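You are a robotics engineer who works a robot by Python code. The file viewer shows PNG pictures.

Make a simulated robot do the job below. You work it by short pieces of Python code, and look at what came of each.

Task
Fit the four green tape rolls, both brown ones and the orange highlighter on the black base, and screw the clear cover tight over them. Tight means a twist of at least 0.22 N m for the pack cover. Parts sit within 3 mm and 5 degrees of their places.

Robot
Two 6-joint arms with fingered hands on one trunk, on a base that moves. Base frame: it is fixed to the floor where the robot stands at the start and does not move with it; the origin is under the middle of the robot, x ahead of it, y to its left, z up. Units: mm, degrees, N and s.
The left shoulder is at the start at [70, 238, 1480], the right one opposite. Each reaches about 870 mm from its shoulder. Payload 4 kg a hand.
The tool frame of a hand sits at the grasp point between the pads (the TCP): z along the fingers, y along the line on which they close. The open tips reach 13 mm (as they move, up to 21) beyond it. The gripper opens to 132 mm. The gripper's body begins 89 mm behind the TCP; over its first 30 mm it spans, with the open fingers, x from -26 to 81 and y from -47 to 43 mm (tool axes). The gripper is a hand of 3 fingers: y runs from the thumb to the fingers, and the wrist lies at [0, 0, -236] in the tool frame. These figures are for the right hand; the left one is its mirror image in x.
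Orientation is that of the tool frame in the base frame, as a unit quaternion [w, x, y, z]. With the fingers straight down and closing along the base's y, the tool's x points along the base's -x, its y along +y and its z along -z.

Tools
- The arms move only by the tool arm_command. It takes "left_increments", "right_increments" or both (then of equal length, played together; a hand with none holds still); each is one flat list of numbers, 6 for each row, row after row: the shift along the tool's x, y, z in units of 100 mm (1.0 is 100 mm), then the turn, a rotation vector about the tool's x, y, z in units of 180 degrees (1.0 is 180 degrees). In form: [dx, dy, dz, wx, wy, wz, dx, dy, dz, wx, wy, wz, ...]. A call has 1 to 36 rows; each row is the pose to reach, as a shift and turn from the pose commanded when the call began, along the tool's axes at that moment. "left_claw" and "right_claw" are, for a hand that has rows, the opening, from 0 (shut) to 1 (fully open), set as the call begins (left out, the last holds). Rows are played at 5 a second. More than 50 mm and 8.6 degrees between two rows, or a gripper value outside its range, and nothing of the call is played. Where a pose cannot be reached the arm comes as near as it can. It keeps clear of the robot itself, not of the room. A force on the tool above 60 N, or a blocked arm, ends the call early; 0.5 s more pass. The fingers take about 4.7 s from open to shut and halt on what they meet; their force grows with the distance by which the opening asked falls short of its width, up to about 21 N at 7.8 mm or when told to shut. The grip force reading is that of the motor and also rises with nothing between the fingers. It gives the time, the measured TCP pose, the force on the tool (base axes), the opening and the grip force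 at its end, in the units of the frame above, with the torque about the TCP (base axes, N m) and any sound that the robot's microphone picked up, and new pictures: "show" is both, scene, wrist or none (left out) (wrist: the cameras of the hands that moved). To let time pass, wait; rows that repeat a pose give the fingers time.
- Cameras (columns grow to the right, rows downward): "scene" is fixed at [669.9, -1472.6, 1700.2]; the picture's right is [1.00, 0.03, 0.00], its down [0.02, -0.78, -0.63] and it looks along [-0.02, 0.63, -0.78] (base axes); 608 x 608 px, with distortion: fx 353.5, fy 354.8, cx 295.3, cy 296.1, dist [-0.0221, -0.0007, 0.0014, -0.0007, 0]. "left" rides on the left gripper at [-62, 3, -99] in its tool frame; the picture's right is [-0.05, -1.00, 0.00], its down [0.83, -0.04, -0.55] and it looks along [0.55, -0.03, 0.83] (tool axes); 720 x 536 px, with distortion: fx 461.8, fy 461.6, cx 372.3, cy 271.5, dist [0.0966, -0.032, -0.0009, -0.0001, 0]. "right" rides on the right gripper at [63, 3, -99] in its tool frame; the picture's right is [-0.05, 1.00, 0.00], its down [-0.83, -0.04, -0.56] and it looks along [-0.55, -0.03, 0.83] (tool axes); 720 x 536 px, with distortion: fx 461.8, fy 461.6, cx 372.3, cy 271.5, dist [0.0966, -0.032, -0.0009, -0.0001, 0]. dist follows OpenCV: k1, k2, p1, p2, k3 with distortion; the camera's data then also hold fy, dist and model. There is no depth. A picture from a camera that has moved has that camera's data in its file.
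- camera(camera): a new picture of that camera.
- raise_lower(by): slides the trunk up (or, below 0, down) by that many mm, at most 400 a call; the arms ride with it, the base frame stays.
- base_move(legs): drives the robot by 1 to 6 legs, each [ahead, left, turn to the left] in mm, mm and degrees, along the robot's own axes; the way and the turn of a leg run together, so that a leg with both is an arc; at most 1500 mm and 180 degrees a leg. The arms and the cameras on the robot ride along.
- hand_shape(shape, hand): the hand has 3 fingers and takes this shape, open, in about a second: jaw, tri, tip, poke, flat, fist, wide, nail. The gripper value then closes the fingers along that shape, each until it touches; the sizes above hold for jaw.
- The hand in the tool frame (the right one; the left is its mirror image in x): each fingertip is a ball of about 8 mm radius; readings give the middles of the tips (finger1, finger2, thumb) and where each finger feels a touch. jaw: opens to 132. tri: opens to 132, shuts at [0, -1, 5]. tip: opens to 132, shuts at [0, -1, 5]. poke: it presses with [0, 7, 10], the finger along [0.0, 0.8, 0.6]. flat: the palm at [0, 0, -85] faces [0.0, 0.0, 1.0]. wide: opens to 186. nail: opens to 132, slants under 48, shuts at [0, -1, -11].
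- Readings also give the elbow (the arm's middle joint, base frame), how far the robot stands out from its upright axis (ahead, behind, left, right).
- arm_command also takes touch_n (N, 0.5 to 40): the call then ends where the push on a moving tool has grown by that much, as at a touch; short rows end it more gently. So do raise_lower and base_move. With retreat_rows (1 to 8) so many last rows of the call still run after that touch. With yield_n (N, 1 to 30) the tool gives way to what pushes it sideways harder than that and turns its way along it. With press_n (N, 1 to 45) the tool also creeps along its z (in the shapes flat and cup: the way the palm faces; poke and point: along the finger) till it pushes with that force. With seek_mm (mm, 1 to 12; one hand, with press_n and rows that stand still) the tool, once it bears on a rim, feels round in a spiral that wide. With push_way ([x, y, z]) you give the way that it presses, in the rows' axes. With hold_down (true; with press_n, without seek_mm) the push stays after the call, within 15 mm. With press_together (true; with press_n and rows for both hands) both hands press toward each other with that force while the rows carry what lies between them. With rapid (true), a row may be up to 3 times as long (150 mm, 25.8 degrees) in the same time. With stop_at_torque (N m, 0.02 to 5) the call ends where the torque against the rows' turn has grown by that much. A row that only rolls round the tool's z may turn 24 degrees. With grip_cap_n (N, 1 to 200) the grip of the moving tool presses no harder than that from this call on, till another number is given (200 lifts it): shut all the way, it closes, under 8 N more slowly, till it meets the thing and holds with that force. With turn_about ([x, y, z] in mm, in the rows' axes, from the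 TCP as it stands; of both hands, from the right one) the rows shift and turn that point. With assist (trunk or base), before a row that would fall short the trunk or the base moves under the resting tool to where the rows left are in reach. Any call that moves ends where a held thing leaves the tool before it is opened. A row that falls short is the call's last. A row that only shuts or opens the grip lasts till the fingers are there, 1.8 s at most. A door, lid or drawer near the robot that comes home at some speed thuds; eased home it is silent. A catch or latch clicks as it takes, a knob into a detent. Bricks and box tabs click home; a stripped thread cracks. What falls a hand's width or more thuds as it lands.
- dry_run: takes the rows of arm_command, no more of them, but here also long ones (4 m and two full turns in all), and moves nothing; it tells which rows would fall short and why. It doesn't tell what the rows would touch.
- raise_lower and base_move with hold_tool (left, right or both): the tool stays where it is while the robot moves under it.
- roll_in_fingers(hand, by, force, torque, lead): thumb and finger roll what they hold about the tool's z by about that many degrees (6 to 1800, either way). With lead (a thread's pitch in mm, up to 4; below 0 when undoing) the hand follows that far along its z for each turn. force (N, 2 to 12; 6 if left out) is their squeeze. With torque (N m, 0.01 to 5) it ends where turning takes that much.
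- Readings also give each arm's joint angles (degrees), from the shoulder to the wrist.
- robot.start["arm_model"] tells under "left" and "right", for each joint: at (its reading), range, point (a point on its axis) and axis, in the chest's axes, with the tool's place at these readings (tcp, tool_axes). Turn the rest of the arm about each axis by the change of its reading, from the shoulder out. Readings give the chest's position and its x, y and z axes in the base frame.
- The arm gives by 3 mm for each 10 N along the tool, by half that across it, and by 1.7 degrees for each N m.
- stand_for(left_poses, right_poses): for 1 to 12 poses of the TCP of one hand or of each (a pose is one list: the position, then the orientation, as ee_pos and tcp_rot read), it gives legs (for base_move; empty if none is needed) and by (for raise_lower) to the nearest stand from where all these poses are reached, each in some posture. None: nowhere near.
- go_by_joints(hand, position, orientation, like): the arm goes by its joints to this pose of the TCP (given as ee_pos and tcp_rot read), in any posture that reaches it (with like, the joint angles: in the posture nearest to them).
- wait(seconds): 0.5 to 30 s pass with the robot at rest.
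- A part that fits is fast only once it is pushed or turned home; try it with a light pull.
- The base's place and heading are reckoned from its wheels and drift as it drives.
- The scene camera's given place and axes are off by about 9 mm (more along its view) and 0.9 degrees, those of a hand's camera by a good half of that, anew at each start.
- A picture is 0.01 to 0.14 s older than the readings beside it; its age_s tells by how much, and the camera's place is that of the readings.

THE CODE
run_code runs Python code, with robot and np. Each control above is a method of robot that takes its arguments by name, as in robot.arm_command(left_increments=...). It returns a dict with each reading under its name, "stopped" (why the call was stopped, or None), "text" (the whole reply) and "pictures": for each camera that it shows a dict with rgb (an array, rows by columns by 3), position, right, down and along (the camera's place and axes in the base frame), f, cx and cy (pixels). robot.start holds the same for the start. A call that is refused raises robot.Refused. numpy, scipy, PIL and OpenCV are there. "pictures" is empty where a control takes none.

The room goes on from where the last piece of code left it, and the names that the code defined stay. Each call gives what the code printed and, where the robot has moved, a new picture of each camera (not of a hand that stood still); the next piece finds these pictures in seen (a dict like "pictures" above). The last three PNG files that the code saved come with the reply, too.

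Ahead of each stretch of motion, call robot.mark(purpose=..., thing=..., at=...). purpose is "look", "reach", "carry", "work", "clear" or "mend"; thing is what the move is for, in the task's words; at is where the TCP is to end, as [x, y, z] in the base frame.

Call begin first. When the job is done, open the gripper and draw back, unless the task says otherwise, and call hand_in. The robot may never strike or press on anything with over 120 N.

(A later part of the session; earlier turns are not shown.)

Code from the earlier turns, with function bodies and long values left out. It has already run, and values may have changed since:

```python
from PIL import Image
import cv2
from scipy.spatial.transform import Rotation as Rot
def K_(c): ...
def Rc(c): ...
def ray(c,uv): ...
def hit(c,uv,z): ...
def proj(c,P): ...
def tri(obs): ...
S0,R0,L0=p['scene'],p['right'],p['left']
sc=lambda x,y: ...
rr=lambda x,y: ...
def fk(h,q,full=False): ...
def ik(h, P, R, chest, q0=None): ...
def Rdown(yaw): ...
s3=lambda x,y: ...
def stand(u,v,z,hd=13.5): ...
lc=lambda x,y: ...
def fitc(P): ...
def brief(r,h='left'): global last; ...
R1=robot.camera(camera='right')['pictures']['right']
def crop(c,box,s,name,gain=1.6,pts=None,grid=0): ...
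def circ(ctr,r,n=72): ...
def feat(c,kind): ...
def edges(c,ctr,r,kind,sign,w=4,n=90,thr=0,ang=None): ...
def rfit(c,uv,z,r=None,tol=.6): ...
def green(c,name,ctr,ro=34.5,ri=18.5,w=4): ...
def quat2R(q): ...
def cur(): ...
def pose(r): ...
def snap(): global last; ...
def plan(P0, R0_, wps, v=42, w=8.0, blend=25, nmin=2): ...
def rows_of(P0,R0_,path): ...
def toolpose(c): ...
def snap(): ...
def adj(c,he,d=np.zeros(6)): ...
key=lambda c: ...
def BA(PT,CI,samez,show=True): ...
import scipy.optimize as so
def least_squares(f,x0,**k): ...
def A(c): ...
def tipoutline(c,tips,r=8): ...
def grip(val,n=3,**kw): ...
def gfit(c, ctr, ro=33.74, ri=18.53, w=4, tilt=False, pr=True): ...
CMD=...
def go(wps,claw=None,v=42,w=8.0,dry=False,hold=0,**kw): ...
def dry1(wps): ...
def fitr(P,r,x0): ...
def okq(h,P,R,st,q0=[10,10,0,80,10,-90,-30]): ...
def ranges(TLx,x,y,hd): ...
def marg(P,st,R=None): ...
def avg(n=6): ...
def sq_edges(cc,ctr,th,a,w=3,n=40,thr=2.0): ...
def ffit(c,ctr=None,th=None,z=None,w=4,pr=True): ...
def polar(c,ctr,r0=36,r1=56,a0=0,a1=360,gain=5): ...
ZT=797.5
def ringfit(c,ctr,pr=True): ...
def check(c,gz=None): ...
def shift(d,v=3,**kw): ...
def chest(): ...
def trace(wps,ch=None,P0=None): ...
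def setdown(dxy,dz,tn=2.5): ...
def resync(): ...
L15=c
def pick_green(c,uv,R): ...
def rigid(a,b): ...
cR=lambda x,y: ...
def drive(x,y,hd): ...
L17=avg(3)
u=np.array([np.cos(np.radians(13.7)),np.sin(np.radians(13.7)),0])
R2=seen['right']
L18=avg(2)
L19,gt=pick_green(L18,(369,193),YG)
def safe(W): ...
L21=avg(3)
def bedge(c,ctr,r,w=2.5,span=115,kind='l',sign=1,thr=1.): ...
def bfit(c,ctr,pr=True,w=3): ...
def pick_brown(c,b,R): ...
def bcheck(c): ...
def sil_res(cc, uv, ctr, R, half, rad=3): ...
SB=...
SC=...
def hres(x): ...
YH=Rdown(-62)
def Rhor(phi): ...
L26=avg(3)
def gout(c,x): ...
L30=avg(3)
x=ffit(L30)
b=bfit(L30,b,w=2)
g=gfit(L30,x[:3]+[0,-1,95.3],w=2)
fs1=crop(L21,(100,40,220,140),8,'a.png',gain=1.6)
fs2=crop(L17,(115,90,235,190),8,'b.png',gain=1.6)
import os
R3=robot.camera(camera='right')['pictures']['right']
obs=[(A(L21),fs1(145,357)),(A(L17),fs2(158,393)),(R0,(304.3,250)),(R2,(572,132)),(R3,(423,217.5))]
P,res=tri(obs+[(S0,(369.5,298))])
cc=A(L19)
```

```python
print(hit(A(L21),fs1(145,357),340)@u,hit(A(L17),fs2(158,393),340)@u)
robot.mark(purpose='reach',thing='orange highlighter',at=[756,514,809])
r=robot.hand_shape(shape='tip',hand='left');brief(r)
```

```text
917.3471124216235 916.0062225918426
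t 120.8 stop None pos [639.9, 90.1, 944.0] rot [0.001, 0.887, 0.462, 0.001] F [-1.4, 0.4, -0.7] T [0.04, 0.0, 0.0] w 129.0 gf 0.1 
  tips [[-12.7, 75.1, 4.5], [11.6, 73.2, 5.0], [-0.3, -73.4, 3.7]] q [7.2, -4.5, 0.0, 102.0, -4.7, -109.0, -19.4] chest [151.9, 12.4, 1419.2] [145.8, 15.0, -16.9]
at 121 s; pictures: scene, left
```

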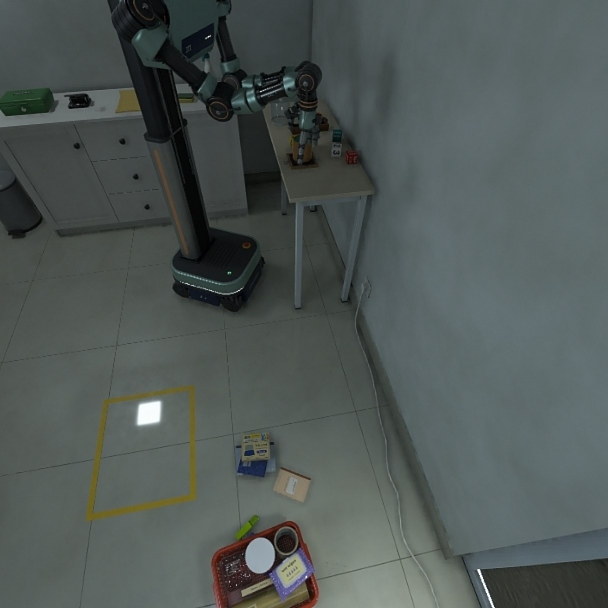

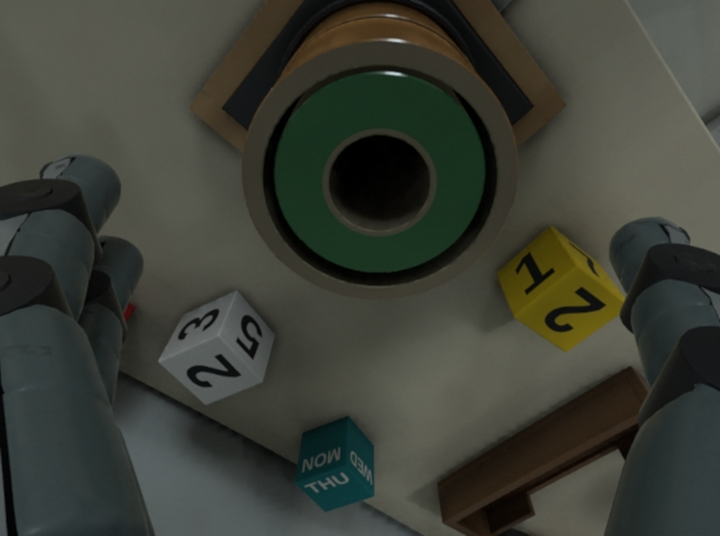

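```python
W=[((720,495,965),YH)]
if safe(W):
    go(W,claw=.32,v=36)
    r=robot.raise_lower(by=-105);brief(r);resync()
    L31=avg(3)
```

```text
t 124.7 stop None pos [720.4, 495.0, 964.8] rot [-0.001, 0.514, 0.858, 0.0] F [-0.3, 0.4, 0.4] T [0.0, 0.01, 0.02] w 40.1 gf 0.0 
  tips [[-12.3, 28.5, 4.2], [11.8, 29.9, 4.5], [0.1, -29.9, 5.5]] q [6.0, 57.0, 0.0, 69.1, 56.8, -84.6, 27.3] chest [150.3, 14.5, 1420.1] [145.8, 15.0, -16.9]
  at [719.5  494.18 965.06] off [-0.5  -0.82  0.06] [0.13 0.24 0.11]
t 126.6 stop None pos [718.7, 494.8, 860.6] rot [-0.002, 0.514, 0.858, -0.001] F [-0.4, -0.2, 0.5] T [0.0, -0.02, 0.05] w 40.1 gf 0.1 
  tips [[-12.3, 28.5, 4.2], [11.8, 29.9, 4.5], [0.1, -29.9, 5.5]] q [5.9, 57.1, 0.0, 69.1, 56.9, -84.5, 27.3] chest [150.8, 12.6, 1315.9] [145.8, 15.0, -16.9]
same pose [0. 0. 0.] img diff 7.192034618573798
at 127 s; pictures: scene, right, left
```

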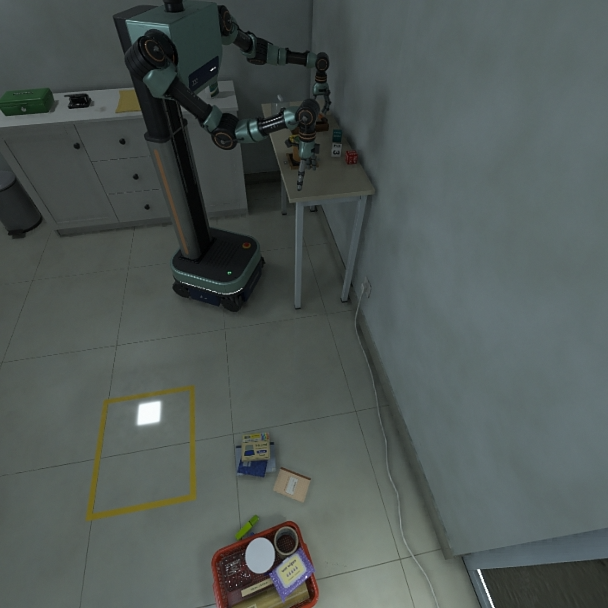

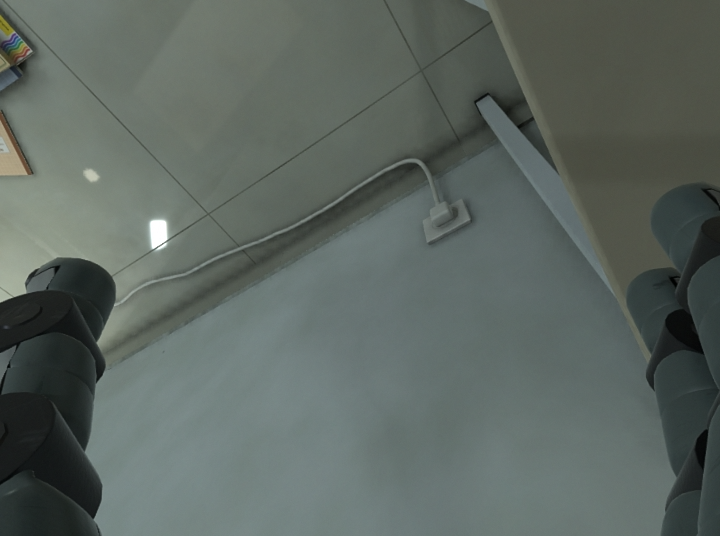

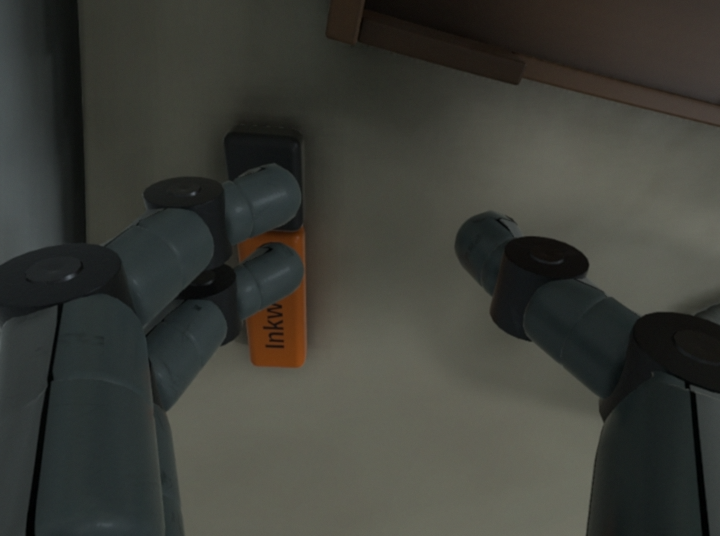

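```python
f31=crop(L31,(190,110,350,385),4.4,'a.png',gain=2.6)
```

```text
at 127 s; pictures: a.png
```

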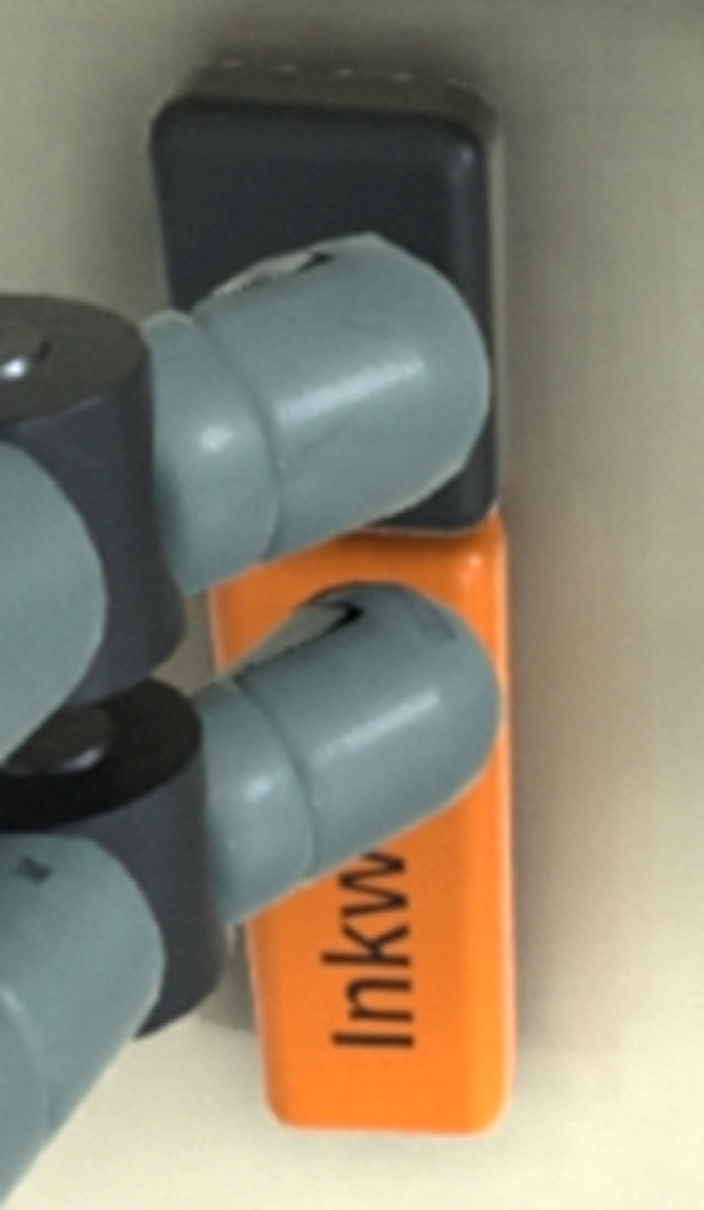

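```python
c31=A(L31)
S31=[f31(*a) for a in [(154,170),(168,290),(212,610),(250,950),(267,1090),(320,1130),(460,1135),(509,560),(515,900),(518,1050),(506,200),(505,450),(250,64),(420,77)]]
def hres(x):
    R=Rot.from_euler('z',x[2],degrees=True).as_matrix();ctr=np.array([x[0],x[1],ZT+x[5]/2]);h=[x[3]/2,x[4]/2,x[5]/2]
    o=[sil_res(c31,S31,ctr,R,h)]
    for i,(cc,uv) in enumerate(SB[:3]):
        uv=uv+[k for c_,v in SC if c_ is cc for k in v]
        o.append(sil_res(cc,uv,ctr+np.r_[x[6+2*i:8+2*i],0],R,h)*.5) if i==2 else o.append(sil_res(cc,uv,ctr+np.r_[x[6+2*i:8+2*i],0],R,h)*.5)
    return np.r_[np.concatenate(o),x[6:]*.02]
s=so.least_squares(hres,[735,555,118,105,25,15,0,0,0,0,0,0]);print(s.x,s.fun.std(),s.fun[:14]);HL=s.x
ax=np.array([np.cos(np.radians(HL[2])),np.sin(np.radians(HL[2])),0]);capend=np.r_[HL[:2],0]-ax*HL[3]/2
print('cap length',(hit(c31,f31(440,533),ZT+13)-capend)@ax)
GP=capend+ax*19+[0,0,ZT+13.5];YH=Rdown(HL[2]-180);print(GP,GP@u,'edge',hit(c31,[(79,20),(86,235)],ZT)@u,'tray corner',hit(c31,[(326,38),(356,42)],833))
_=go([(GP+[0,0,32],YH),(GP,YH)],dry=True)
```

```text
[731.56 549.48 117.61 107.1   24.87  13.3   -0.11   6.96  -1.62   3.93  -3.35   2.62] 0.12407330227908801 [ 0.11  0.22 -0.11 -0.01 -0.17 -0.04 -0.01 -0.04 -0.12 -0.08  0.43 -0.16 -0.   -0.03]
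cap length 34.60737356960057
[747.57 518.87 811.  ] 849.1899027603782 edge [911.99 912.79] tray corner [[751.23 462.69 833.  ]
 [744.54 459.6  833.  ]]
4 rows: every row is in reach
left fingertips at the last pose, as now bent (base frame): [[781.0, 522.0, 807.0], [769.0, 543.0, 806.0], [723.0, 505.0, 806.0]]
at 127 s; pictures: scene
```

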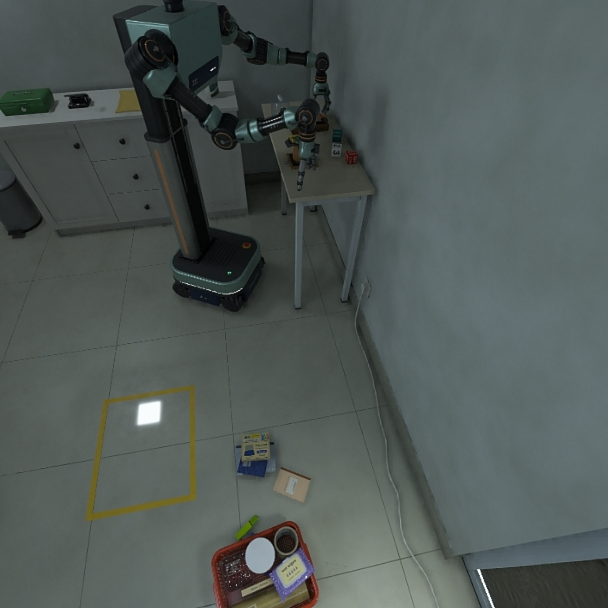

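```python
GP=capend+ax*18.3+[0,0,ZT+13.5]
go([(GP+[0,0,24],YH),(GP+[0,0,4],YH)],v=9,touch_n=3)
L32=avg(2);c32=A(L32)
def boxpts(ctr,R,h,n=12):
    o=[]
    for k in range(3):
        i,j=[m for m in range(3) if m!=k]
        for a in (-1,1):
            for b_ in (-1,1):
                for t in np.linspace(-1,1,n*(4 if k==0 else 1)):
                    v=np.zeros(3);v[k]=t*h[k];v[i]=a*(h[i]-.9);v[j]=b_*(h[j]-.9);o.append(ctr+R@v)
    return np.array(o)
HH=HL[3:6]/2;RHL=Rot.from_euler('z',HL[2],degrees=True).as_matrix();CHL=np.r_[HL[:2],ZT+HH[2]]
f32=crop(L32,(230,110,530,530),2.8,'a.png',gain=2.4,pts=proj(c32,boxpts(CHL,RHL,HH)))
```

```text
t 129.7 stop None pos [749.4, 520.1, 816.0] rot [0.002, 0.518, 0.855, -0.002] F [-0.1, 0.6, 0.3] T [0.01, 0.01, -0.01] w 40.1 gf 0.1 
  tips [[-12.3, 28.5, 4.2], [11.8, 29.9, 4.5], [0.1, -29.9, 5.5]] q [22.8, 47.9, 0.0, 44.7, 44.2, -80.2, 11.9] chest [151.3, 12.4, 1315.9] [145.8, 15.0, -16.9]
  at [749.37 519.9  814.8 ] off [ 1.48  1.65 -0.2 ] [-0.17  0.09  0.07]
same pose [0. 0. 0.] img diff 1.1663228993919292
at 130 s; pictures: scene, left, a.png
```

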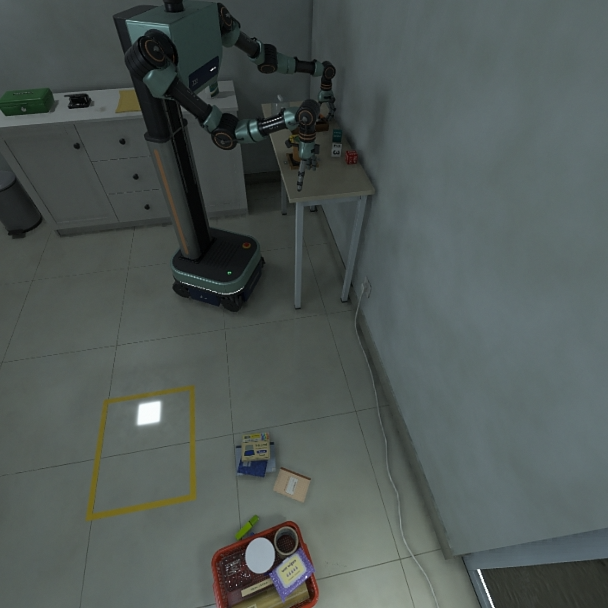

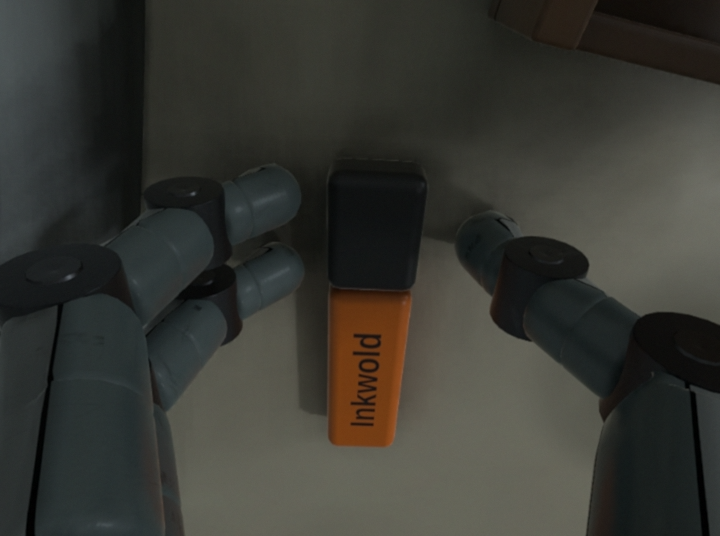

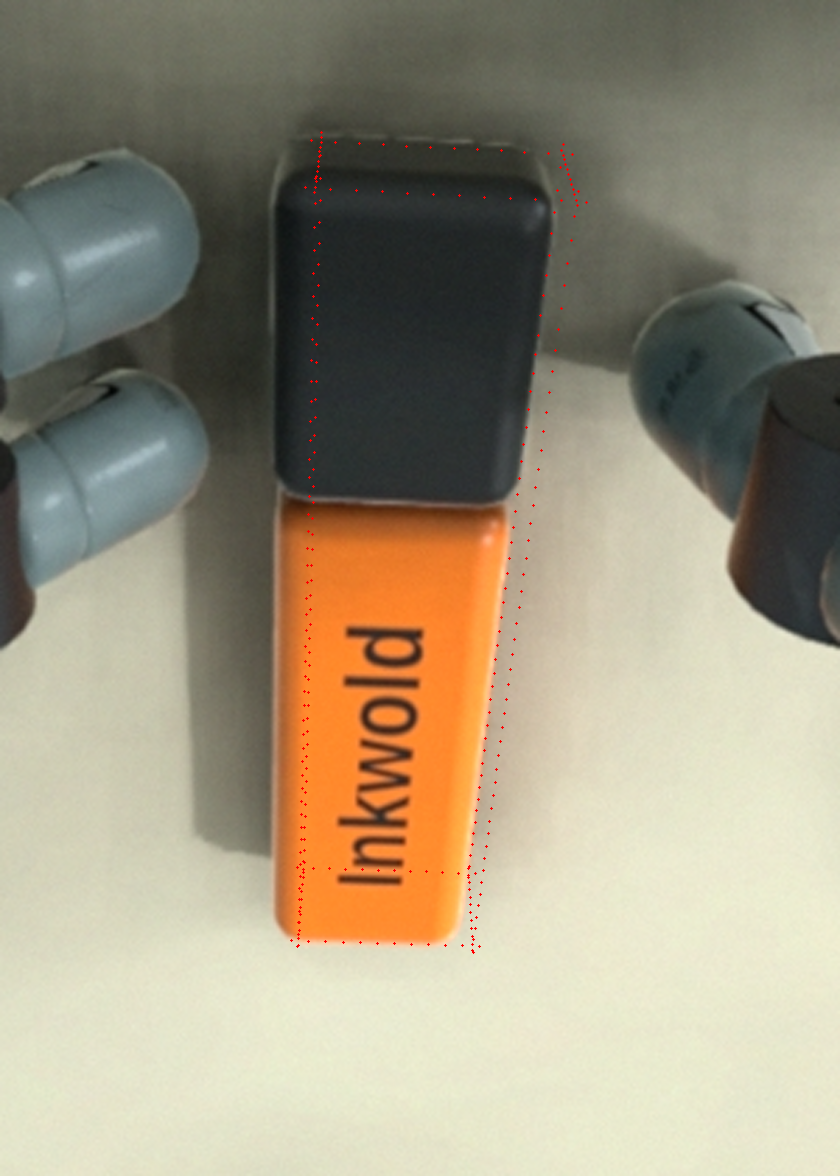

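```python
S32=[f32(*a) for a in [(271,230),(273,450),(273,600),(273,900),(320,942),(420,944),(464,880),(510,560),(526,450),(556,230),(330,132),(480,140)]]
def hres(x):
    R=Rot.from_euler('z',x[2],degrees=True).as_matrix();return sil_res(c32,S32,np.array([x[0],x[1],x[3]]),R,[HH[0],x[4]/2,HH[2]])
s=so.least_squares(hres,np.r_[HL[:3],ZT+HH[2],25]);print(s.x,s.fun)
Rh_=Rot.from_euler('z',s.x[2],degrees=True).as_matrix();ce=np.array([s.x[0],s.x[1],s.x[3]])-Rh_[:,0]*HH[0]
ct=L32['R'].T@(ce-L32['P']);print('cap end in tool',ct,'axis',L32['R'].T@Rh_[:,0]*100)
d=L32['R']@np.array([ct[0]+18.3,ct[1]+.7,0]);print(d)
P0=CMD[0].copy();R=CMD[1].copy()
go([(P0+np.r_[d[:2],-1],R),(P0+np.r_[d[:2],-9],R)],v=2.2,touch_n=2.5)
```

```text
[734.24 549.99 117.53 804.74  25.3 ] [ 0.3   0.07 -0.02 -0.36  0.07 -0.07 -0.46  0.07  0.2   0.19 -0.01  0.01]
cap end in tool [-19.85   0.46  10.09] axis [100.     0.26  -0.18]
[ 1.75 -0.84 -0.  ]
t 131.0 stop stopped in row 4 (left hand): the force on the tool changed by as much as was asked; the commanded pose now lies on the row's line, as far along as the tool got pos [752.2, 518.6, 816.5] rot [0.001, 0.517, 0.856, -0.002] F [0.8, -0.1, -1.1] T [0.0, -0.02, 0.01] w 42.2 gf 0.0 
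  tips [[-12.3, 28.5, 4.2], [11.8, 29.9, 4.5], [0.1, -30.2, 3.0]] q [23.4, 47.5, 0.0, 44.1, 43.6, -80.1, 11.8] chest [151.2, 13.8, 1315.2] [145.8, 15.0, -16.9]
  >> ["stopped in row 4 (left hand): the force on the tool changed by as much as was asked; the commanded pose now lies on the row's line, as far along as the tool got"]
  at [751.   517.73 814.19] off [ 0.84 -0.26  8.26] [-0.18 -0.02 -0.05]
at 131 s; pictures: scene
```

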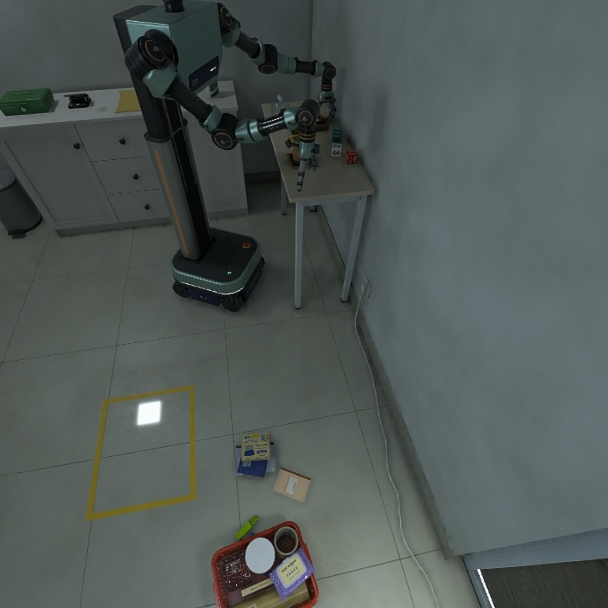

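```python
def flow(ca,cb,uv,win=21):
    a=cv2.cvtColor(np.clip(ca['rgb']*2.2,0,255).astype(np.uint8),cv2.COLOR_RGB2GRAY);b_=cv2.cvtColor(np.clip(cb['rgb']*2.2*ca['rgb'].mean()/cb['rgb'].mean(),0,255).astype(np.uint8),cv2.COLOR_RGB2GRAY)
    p1,st,er=cv2.calcOpticalFlowPyrLK(a,b_,np.array(uv,np.float32).reshape(-1,1,2),None,winSize=(win,win),maxLevel=2);return p1.reshape(-1,2)
KP=np.array([f32(*a) for a in [(282,490),(515,497),(385,645),(380,715),(375,765),(372,830),(370,878),(282,935),(452,938),(540,205),(283,195)]])
PENC=np.array([s.x[0],s.x[1],s.x[3]]);PENR=Rh_.copy()
KZ=np.array([HH[2]-1.5]*2+[HH[2]]*5+[HH[2]-1.2]*4)
KM=np.array([PENR.T@(hit(c32,uv,PENC[2]+z)-PENC) for uv,z in zip(KP,KZ)])
def penpose(c,ref=L32,kp=KP,pr=True):
    uv=flow(ref,c,kp);cc=A(c);R0t=L32['R'].T@PENR;t0=L32['R'].T@(PENC-L32['P'])
    def f(x): return (proj(cc,c['P']+(t0+x[:3]+KM@(cv2.Rodrigues(np.radians(x[3:]))[0]@R0t).T)@c['R'].T)-uv).ravel()
    s_=so.least_squares(f,np.zeros(6),loss='huber',f_scale=.5);Rt=cv2.Rodrigues(np.radians(s_.x[3:]))[0]@R0t;t=t0+s_.x[:3]
    if pr: print('pen d',s_.x,'res',np.abs(s_.fun).max().round(2),'cap end',t-Rt[:,0]*HH[0],'foot',t+Rt[:,0]*HH[0])
    return t,Rt,uv
L33=avg(3);_=penpose(L33)
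crop(L33,(130,110,630,470),2.8,'a.png',gain=2.4)
```

```text
same pose [0. 0. 0.] img diff 1.4528114635157545
pen d [ 1.65 -1.33 -1.45  0.15 -0.06 -0.01] res 0.27 cap end [-18.21  -0.87   8.58] foot [88.89 -0.6   8.49]
at 131 s; pictures: a.png
```

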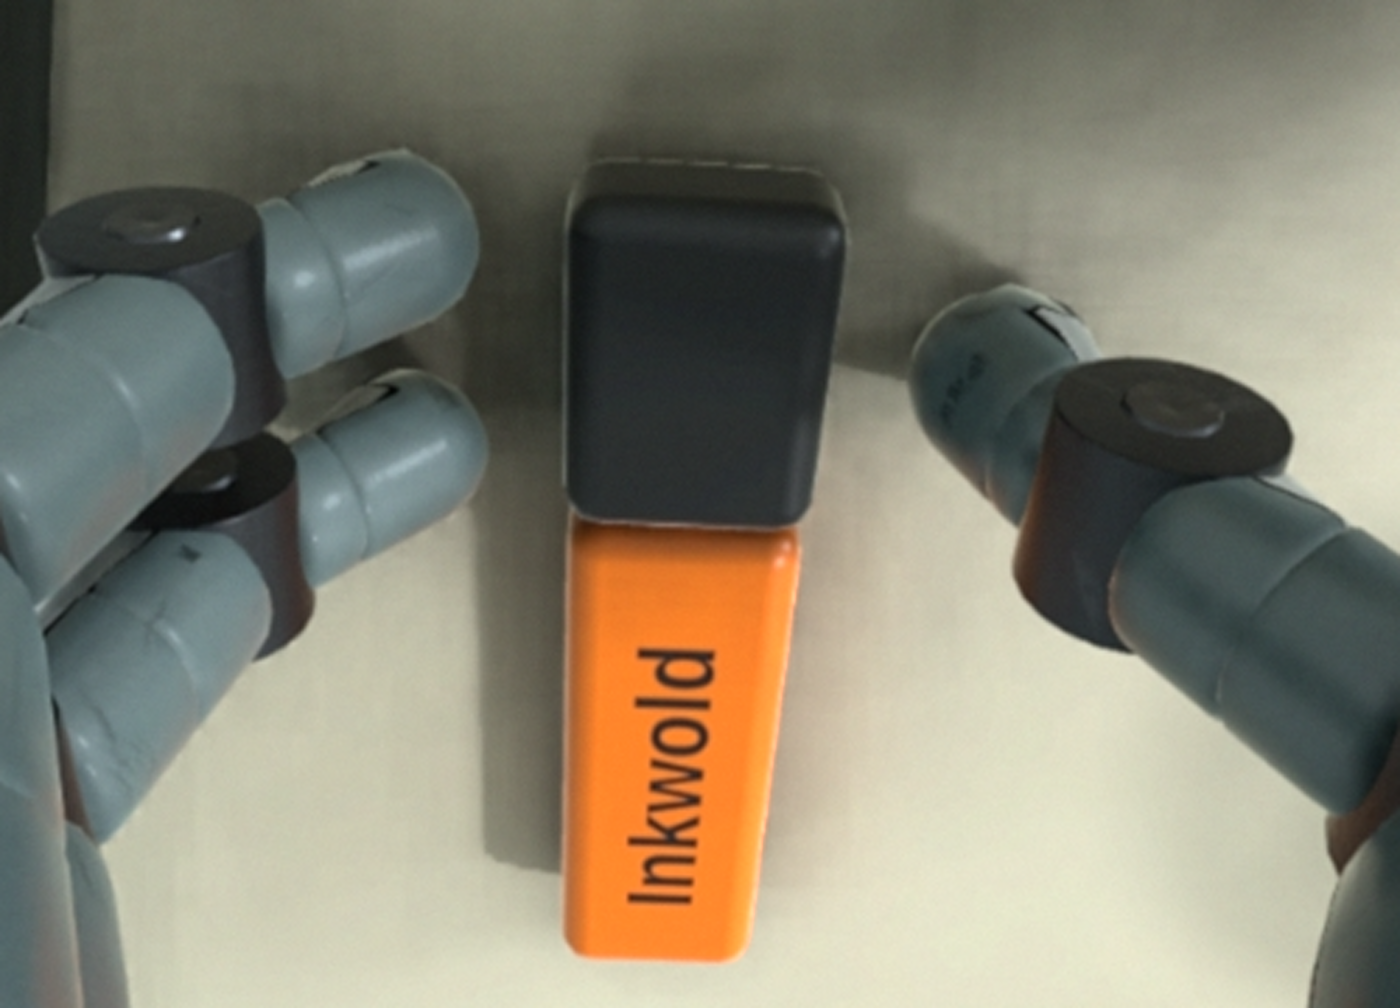

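```python
shift([0,0,-1.9],v=3)
c=avg(2);t,Rt,_=penpose(c)
if t[2]<7.6:
    grip(0,n=1,grip_cap_n=10)
    L34=avg(3);t,Rt,uv=penpose(L34)
```

```text
t 131.8 stop None pos [751.4, 518.0, 815.6] rot [0.002, 0.518, 0.855, 0.0] F [-0.3, -0.1, 3.6] T [0.05, -0.09, 0.02] w 42.8 gf 0.1 
  tips [[-12.3, 28.5, 4.2], [11.8, 29.9, 4.5], [0.1, -30.2, 3.0]] q [23.4, 47.4, 0.0, 44.0, 43.5, -79.8, 11.7] chest [149.3, 14.1, 1315.0] [145.8, 15.0, -16.9]
  >> ['left_touch: [[-10.4, 27.3, 14.0], [13.1, 28.1, 14.4], -]']
  at [749.79 517.94 814.  ] off [-1.21  0.21  1.71] [ 0.15 -0.04  0.08]
same pose [0. 0. 0.] img diff 4.062604512161415
pen d [ 1.79 -1.08 -1.88  0.19 -0.06  0.02] res 0.19 cap end [-18.06  -0.64   8.15] foot [89.04 -0.32  8.08]
at 132 s; pictures: scene
```

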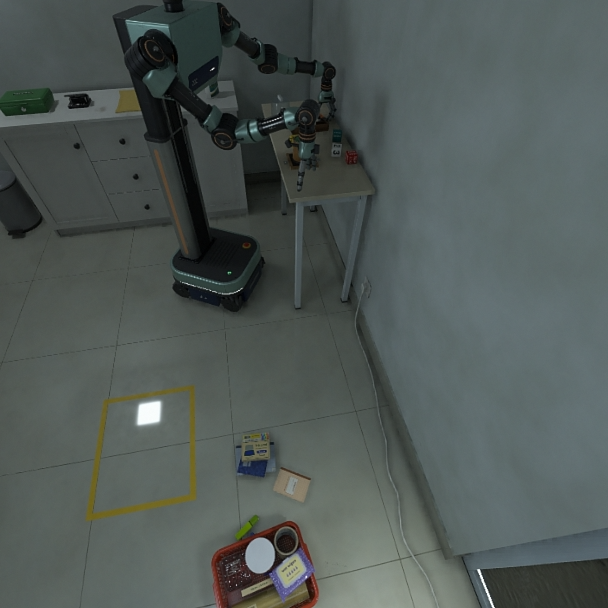

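```python
r=robot.arm_command(left_increments=[0,0,-.008,0,0,0]*7,left_claw=0,grip_cap_n=10);brief(r);print([l for l in r['text'].split('\n') if 'touch' in l or 'left_mean' in l]);resync()
L34=avg(3);t,Rt,uv=penpose(L34)
crop(L34,(130,110,630,470),2.8,'a.png',gain=2.4,pts=uv)
```

```text
t 134.5 stop None pos [751.4, 517.9, 815.2] rot [0.002, 0.518, 0.855, -0.001] F [0.9, 0.0, 3.3] T [0.01, -0.06, -0.01] w 24.1 gf 9.9 
  tips [[-12.0, 18.9, 5.0], [12.5, 19.3, 4.9], [0.3, -18.9, 3.6]] q [23.4, 47.4, 0.0, 43.9, 43.6, -79.8, 11.7] chest [149.5, 14.2, 1314.9] [145.8, 15.0, -16.9]
['left_mean force: [0.53, 0.63, 2.45]', 'left_touch: [[-11.1, 15.2, 8.1], [11.6, 14.6, 5.0], [0.2, -12.1, 4.2]]']
same pose [0. 0. 0.] img diff 4.353825490602543
pen d [ 2.25 -0.68 -2.17  0.07  0.16  0.26] res 34.71 cap end [-17.6   -0.47   8.07] foot [89.49  0.3   7.57]
at 135 s; pictures: scene, left, a.png
```

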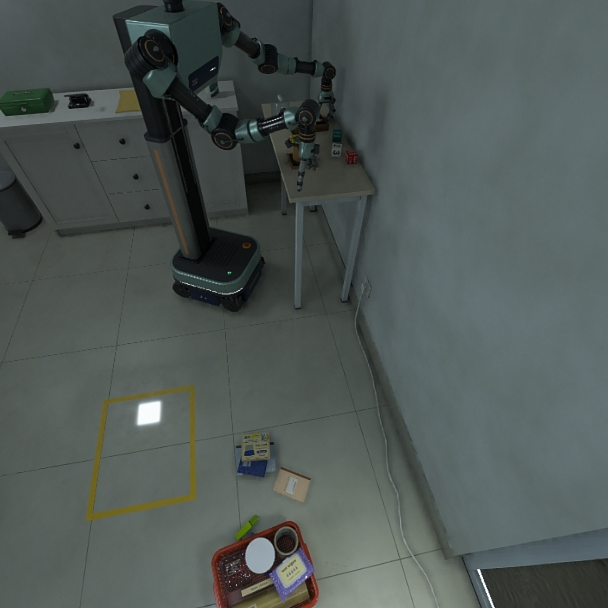

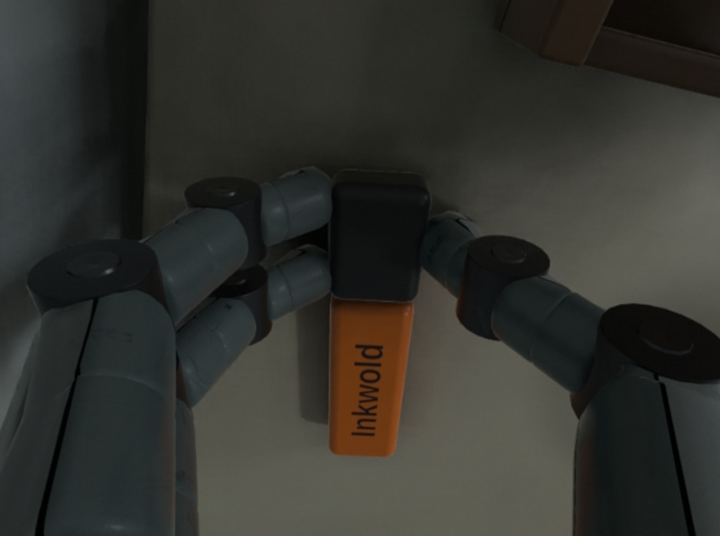

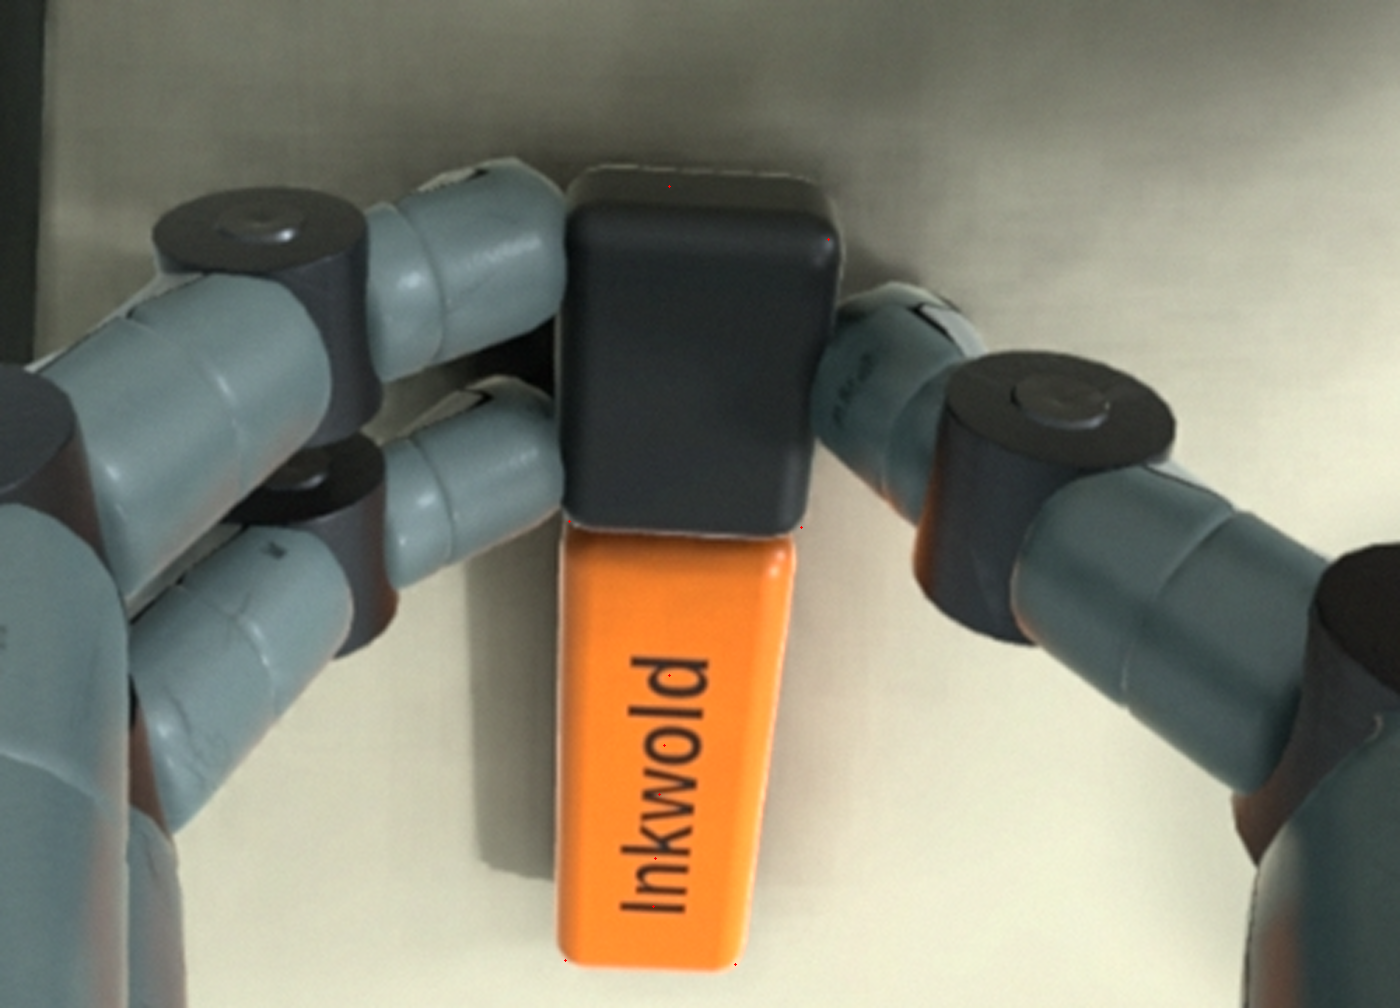

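```python
KP=np.delete(KP,[0,10],0);KM=np.delete(KM,[0,10],0)
t,Rt,KP34=penpose(L34,kp=KP)
SC_=np.array([638.2,89.3]);PHI=-62
def hpose(t,Rt,xy,zfoot,phi=PHI):
    # tool pose that puts the highlighter upright with its foot at xy, zfoot
    a=Rt[:,0];w=np.cross(a,[1,0,0.]);R=Rhor(phi)@cv2.Rodrigues(w)[0]
    return np.r_[xy,zfoot]-R@(t+a*HH[0]),R
Pi,Ri=hpose(t,Rt,SC_,840.5)
robot.mark(purpose='carry',thing='orange highlighter',at=[float(k) for k in Pi])
go([(CMD[0]+[-2,-1,22],CMD[1].copy()),((735,505,875),CMD[1].copy())],v=22)
c=avg(3);t,Rt,_=penpose(c,ref=L34,kp=KP34)
Pa,Ra=hpose(t,Rt,SC_,914)
from scipy.spatial.transform import Slerp
Rm=lambda f:Slerp([0,1],Rot.from_matrix([CMD[1],Ra]))(f).as_matrix()
W=[((690,350,985),Rm(.5)),(Pa+[0,25,12],Rm(.97)),(Pa,Ra)]
trace(W+[(Pi,Ri)]);_=go(W+[(Pi,Ri)],dry=True)
```

```text
pen d [ 1.77 -0.59 -2.74  0.15 -0.26  0.11] res 0.46 cap end [-18.08  -0.23   7.1 ] foot [89.01  0.25  7.39]
t 136.0 stop None pos [736.5, 504.8, 874.8] rot [0.001, 0.518, 0.856, -0.002] F [0.0, 0.3, -0.5] T [0.01, -0.01, 0.0] w 23.9 gf 10.3 
  tips [[-12.0, 18.9, 5.0], [12.5, 19.3, 4.9], [0.3, -18.9, 3.6]] q [11.9, 56.1, 0.0, 64.4, 54.6, -86.9, 23.3] chest [149.9, 14.8, 1314.7] [145.8, 15.0, -16.9]
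  >> ['left_touch: [[-11.9, 13.0, 5.3], [12.3, 13.1, 4.9], [-0.2, -12.5, 3.0]]']
  at [736.22 504.9  874.5 ] off [ 1.22 -0.1  -0.5 ] [ 0.05  0.12 -0.08]
same pose [0. 0. 0.] img diff 2.6874369472084023
pen d [ 21.02 -11.55   7.59  75.25  47.54 -20.85] res 83.48 cap end [ 18.8  -22.36  55.63] foot [ 90.64   0.46 -20.46]
[734. 500. 878.] [ 11.  57.   0.  64.  57. -86.  23.] 0.0
[730. 486. 888.] [  6.  61.   0.  68.  68. -82.  25.] 0.0
[724. 467. 902.] [ -3.  67.   0.  72.  84. -75.  26.] 0.0
[719. 449. 915.] [-14.  75.   0.  75. 103. -64.  23.] 0.0
[713. 430. 928.] [-35.  90.   0.  78. 138. -49.   8.] 0.7
[708. 411. 942.] [-37.  90.   0.  76. 151. -50.  -2.] 8.6
[702. 392. 955.] [-40.  90.   0.  76. 164. -52. -12.] 13.9
[697. 373. 968.] [-35.  84.   0.  76. 164. -56. -13.] 18.6
[691. 354. 980.] [-31.  78.   0.  76. 164. -60. -15.] 23.2
[684. 331. 987.] [-27.  71.   0.  76. 164. -63. -16.] 26.7
[677. 307. 990.] [-24.  65.   0.  77. 164. -65. -18.] 28.8
[670. 283. 993.] [-22.  58.   0.  77. 164. -67. -21.] 30.3
[663. 258. 995.] [-19.  51.   0.  77. 164. -69. -23.] 31.1
[656. 234. 998.] [-18.  44.   0.  77. 164. -71. -25.] 31.0
[ 649.  209. 1001.] [-16.  37.   0.  77. 164. -74. -28.] 29.8
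[ 641.  185. 1003.] [-14.  31.   0.  76. 164. -77. -30.] 27.7
[ 636.  158. 1001.] [-13.  24.   0.  75. 164. -79. -33.] 20.3
[634. 137. 991.] [-14.  20.   0.  76. 164. -77. -35.] 5.8
[635. 126. 978.] [-16.  21.   0.  80. 161. -72. -36.] 0.0
[635. 118. 966.] [-19.  24.   0.  84. 157. -65. -36.] 0.0
[635. 111. 954.] [-21.  26.   0.  89. 152. -58. -34.] 0.0
[635. 103. 942.] [-23.  27.   0.  93. 145. -51. -30.] 0.0
[635.  98. 933.] [-24.  29.   0.  97. 138. -46. -26.] 0.0
[635.  96. 930.] [-24.  29.   0.  98. 135. -44. -24.] 0.0
24 rows: left hand would fall short: row 5, 6, 7, 8, 9, 10, 11, 12, 13, 14, 15, 16, 17, 18, 19, 20, 21, 22, 23, 24 (row 5: the arm can't take that pose from this posture; short by 7.0 mm and 3.0 degrees; another posture of the arm reaches the last pose; with assist the robot looks for a place from which the rows are in reach)
left fingertips at the last pose, as now bent (base frame): [[655.0, 99.0, 940.0], [655.0, 99.0, 916.0], [621.0, 83.0, 928.0]]
at 136 s; pictures: scene, left
```

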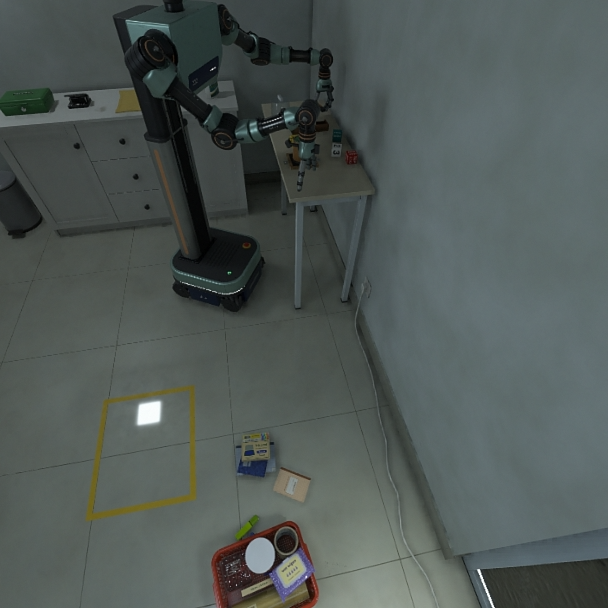

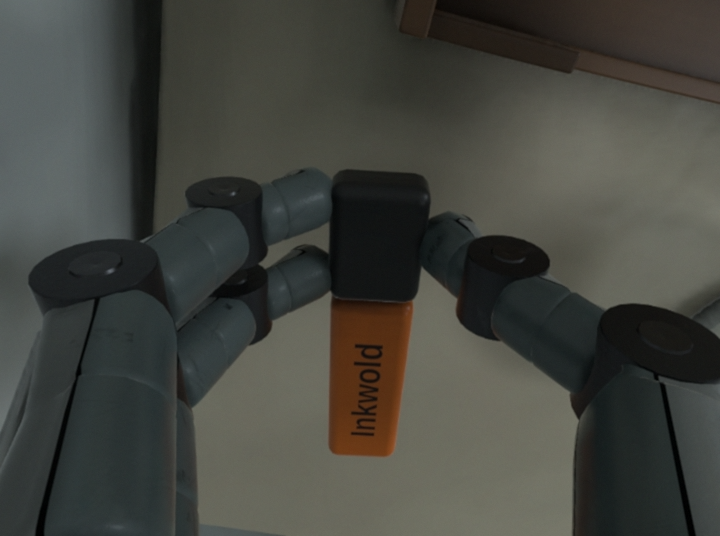

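```python
def flow(ca,cb,uv,win=15):
    def ft(c):
        a=c['rgb'].astype(float);o=a[...,0]-a[...,2];return np.clip(o/np.median(o[310:335,345:395])*200,0,255).astype(np.uint8)
    p1,st,er=cv2.calcOpticalFlowPyrLK(ft(ca),ft(cb),np.array(uv,np.float32).reshape(-1,1,2),None,winSize=(win,win),maxLevel=1);return p1.reshape(-1,2)
KO=np.array([(334,303),(409,305),(369,351),(367,376),(365,394),(364,417),(363,434),(331,453),(393,454)],float)
L35=c;print(flow(L34,c,KO)-KO)
TP=np.array([35.5,0,7.3]);RP=L32['R'].T@PENR;RP=cv2.Rodrigues(np.radians([.15,-.1,.11]))[0]@RP;print(TP+RP[:,0]*HH[0])
Pi,Ri=hpose(TP,RP,SC_,840.5);Pa,Ra=hpose(TP,RP,SC_,914);print(Pa,Pi)
W=[((715,340,940),Rm(.3)),(Pa+[15,50,12],Rm(.9)),(Pa,Ra)]
trace(W+[(Pi,Ri)]);_=go(W+[(Pi,Ri)],dry=True)
print(np.array([P+R@(TP+RP[:,0]*HH[0]) for P,R in plan(*CMD,W)]).round())
```

```text
[[-1.85 -1.01]
 [ 0.21 -1.51]
 [-0.33 -0.21]
 [-0.43 -0.21]
 [-0.65 -0.23]
 [-0.41 -0.23]
 [-0.25 -0.36]
 [-1.74 -0.33]
 [-0.21  0.42]]
[89.05  0.24  7.3 ]
[ 634.91   95.82 1003.05] [634.91  95.82 929.55]
[734. 496. 878.] [ 11.  56.   0.  66.  56. -87.  24.] 0.0
[731. 470. 888.] [  6.  59.   0.  72.  64. -84.  28.] 0.0
[727. 434. 903.] [ -1.  64.   0.  80.  74. -78.  34.] 0.0
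[722. 398. 917.] [ -8.  70.   0.  87.  84. -70.  38.] 0.0
[717. 362. 931.] [-17.  77.   0.  93.  96. -58.  39.] 0.0
[711. 329. 944.] [-29.  90.   0.  97. 116. -41.  33.] 4.1
[702. 301. 955.] [-31.  90.   0.  98. 126. -36.  25.] 13.7
[693. 274. 965.] [-34.  90.   0. 100. 141. -32.  11.] 20.6
[684. 247. 976.] [-38.  90.   0. 102. 162. -28.  -9.] 23.3
[675. 220. 986.] [-37.  83.   0. 105. 164. -27. -15.] 22.4
[666. 193. 997.] [-35.  76.   0. 108. 164. -26. -20.] 19.8
[ 656.  165. 1007.] [-34.  68.   0. 111. 164. -26. -25.] 14.5
[ 647.  134. 1010.] [-34.  59.   0. 114. 164. -26. -30.] 0.7
[638. 108. 996.] [-29.  44.   0. 111. 145. -32. -21.] 0.0
[635.  96. 967.] [-26.  34.   0. 105. 138. -39. -21.] 0.0
[635.  96. 939.] [-25.  30.   0. 100. 136. -43. -23.] 0.0
[635.  96. 930.] [-24.  29.   0.  98. 136. -44. -24.] 0.0
17 rows: left hand would fall short: row 6, 7, 8, 9, 10, 11, 12, 13, 14, 15, 16, 17 (row 6: the arm can't take that pose from this posture; short by 23.0 mm and 5.0 degrees; another posture of the arm reaches the last pose; with assist the robot looks for a place from which the rows are in reach)
left fingertips at the last pose, as now bent (base frame): [[655.0, 100.0, 940.0], [655.0, 99.0, 916.0], [621.0, 83.0, 929.0]]
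[[693. 575. 869.]
 [691. 548. 872.]
 [687. 509. 878.]
 [684. 469. 883.]
 [681. 429. 889.]
 [677. 392. 893.]
 [671. 357. 895.]
 [666. 322. 897.]
 [661. 286. 901.]
 [657. 250. 906.]
 [653. 212. 912.]
 [649. 174. 919.]
 [644. 133. 920.]
 [640. 101. 916.]
 [638.  89. 914.]]
at 136 s; pictures: scene
```

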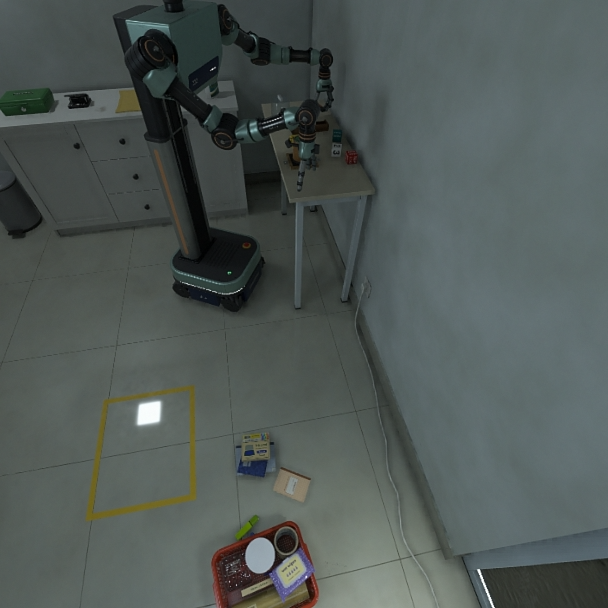

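```python
for phi in (-52,-45):
    Pi,Ri=hpose(TP,RP,SC_,840.5,phi);Pa,Ra=hpose(TP,RP,SC_,914,phi)
    W=[((715,330,1035),Rm(.35)),(Pa+[12,40,16],Rm(.92)),(Pa,Ra)]
    ch=chest();ch=(ch[0],ch[1],ch[2]+175,ch[3]);print(phi)
    trace(W+[(Pi,Ri)],ch=ch,P0=[CMD[0]+[0,0,175],CMD[1]])
print(last['trunk travel left (down, up)'])
```

```text
-52
[ 734.  495. 1049.] [ 11.  56.   0.  65.  56. -86.  24.] 0.0
[ 731.  466. 1047.] [  5.  58.   0.  71.  64. -81.  28.] 0.0
[ 726.  426. 1043.] [ -3.  60.   0.  78.  73. -73.  33.] 0.0
[ 722.  386. 1040.] [ -9.  62.   0.  84.  80. -64.  35.] 0.0
[ 716.  347. 1036.] [-14.  62.   0.  88.  85. -55.  36.] 0.0
[ 708.  313. 1034.] [-19.  61.   0.  92.  91. -46.  33.] 0.0
[ 698.  283. 1031.] [-23.  59.   0.  94.  98. -38.  27.] 0.0
[ 688.  254. 1029.] [-25.  55.   0.  95. 105. -33.  18.] 0.0
[ 678.  224. 1026.] [-26.  48.   0.  95. 114. -31.   5.] 0.0
[ 667.  195. 1024.] [-26.  41.   0.  94. 123. -32.  -8.] 0.0
[ 657.  166. 1022.] [-25.  33.   0.  91. 131. -35. -21.] 0.0
[ 646.  135. 1016.] [-23.  25.   0.  86. 136. -40. -32.] 0.0
[ 638.  108. 1000.] [-20.  18.   0.  78. 139. -47. -41.] 0.0
[634.  96. 969.] [-15.  14.   0.  67. 141. -54. -48.] 0.0
[634.  95. 940.] [-10.  13.   0.  55. 142. -59. -53.] 0.0
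[634.  95. 930.] [ -8.  12.   0.  50. 142. -62. -55.] 0.0
-45
[ 734.  495. 1049.] [ 11.  56.   0.  66.  56. -86.  24.] 0.0
[ 731.  466. 1047.] [  4.  58.   0.  72.  64. -81.  29.] 0.0
[ 726.  426. 1043.] [ -4.  61.   0.  79.  73. -71.  34.] 0.0
[ 721.  385. 1040.] [-11.  63.   0.  86.  79. -61.  38.] 0.0
[ 716.  346. 1036.] [-17.  63.   0.  91.  84. -51.  40.] 0.0
[ 708.  312. 1034.] [-22.  62.   0.  95.  88. -41.  39.] 0.0
[ 698.  282. 1031.] [-26.  60.   0.  97.  93. -32.  34.] 0.0
[ 688.  253. 1029.] [-28.  55.   0.  99. 100. -27.  24.] 0.0
[ 677.  224. 1026.] [-29.  48.   0.  99. 110. -24.  10.] 0.0
[ 667.  195. 1024.] [-29.  40.   0.  97. 122. -24.  -7.] 0.0
[ 656.  166. 1022.] [-28.  31.   0.  95. 133. -28. -24.] 0.0
[ 646.  135. 1016.] [-26.  23.   0.  90. 140. -33. -37.] 0.0
[ 637.  108. 1000.] [-23.  15.   0.  82. 144. -41. -47.] 0.0
[633.  95. 969.] [-18.  12.   0.  70. 146. -48. -54.] 0.0
[633.  95. 940.] [-13.  10.   0.  59. 148. -54. -58.] 0.0
[633.  95. 930.] [-11.  10.   0.  55. 148. -56. -59.] 0.0
[-761.0, 179.0]
at 136 s; pictures: none, as the robot has not moved
```

```python
r=robot.raise_lower(by=175);brief(r);resync()
PHI=-50
Pi,Ri=hpose(TP,RP,SC_,840.5,PHI);Pa,Ra=hpose(TP,RP,SC_,916,PHI)
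W=[((715,330,1035),Rm(.35)),(Pa+[12,40,18],Rm(.92)),(Pa,Ra)]
if safe(W+[(Pi,Ri)]):
    go(W);L36=avg(3)
```

```text
t 138.7 stop None pos [736.7, 504.2, 1047.0] rot [0.001, 0.518, 0.856, -0.002] F [0.4, 0.3, -0.2] T [-0.02, -0.01, 0.0] w 23.9 gf 10.2 
  tips [[-12.0, 18.9, 5.0], [12.5, 19.3, 4.9], [0.3, -18.9, 3.6]] q [12.0, 55.9, 0.0, 64.2, 54.4, -86.9, 23.1] chest [151.3, 14.9, 1490.5] [145.8, 15.0, -16.9]
t 141.9 stop None pos [637.4, 94.9, 1007.2] rot [0.64, 0.296, 0.643, -0.301] F [0.5, -0.1, -0.4] T [-0.03, -0.01, -0.02] w 23.9 gf 10.3 
  tips [[-12.0, 18.9, 5.0], [12.5, 19.3, 4.9], [0.3, -18.9, 3.6]] q [-20.9, 15.9, 0.0, 80.5, 141.6, -45.7, -44.2] chest [150.3, 12.7, 1489.2] [145.8, 15.0, -16.9]
  >> ['left_touch: [[-11.5, 13.2, 4.3], [12.3, 13.2, 3.2], [0.0, -12.3, 2.5]]']
  at [ 637.65   93.78 1007.63] off [ 4.02 -1.22  2.58] [0.04 0.13 0.06]
same pose [0. 0. 0.] img diff 1.7023424543946932
at 142 s; pictures: scene, right, left
```

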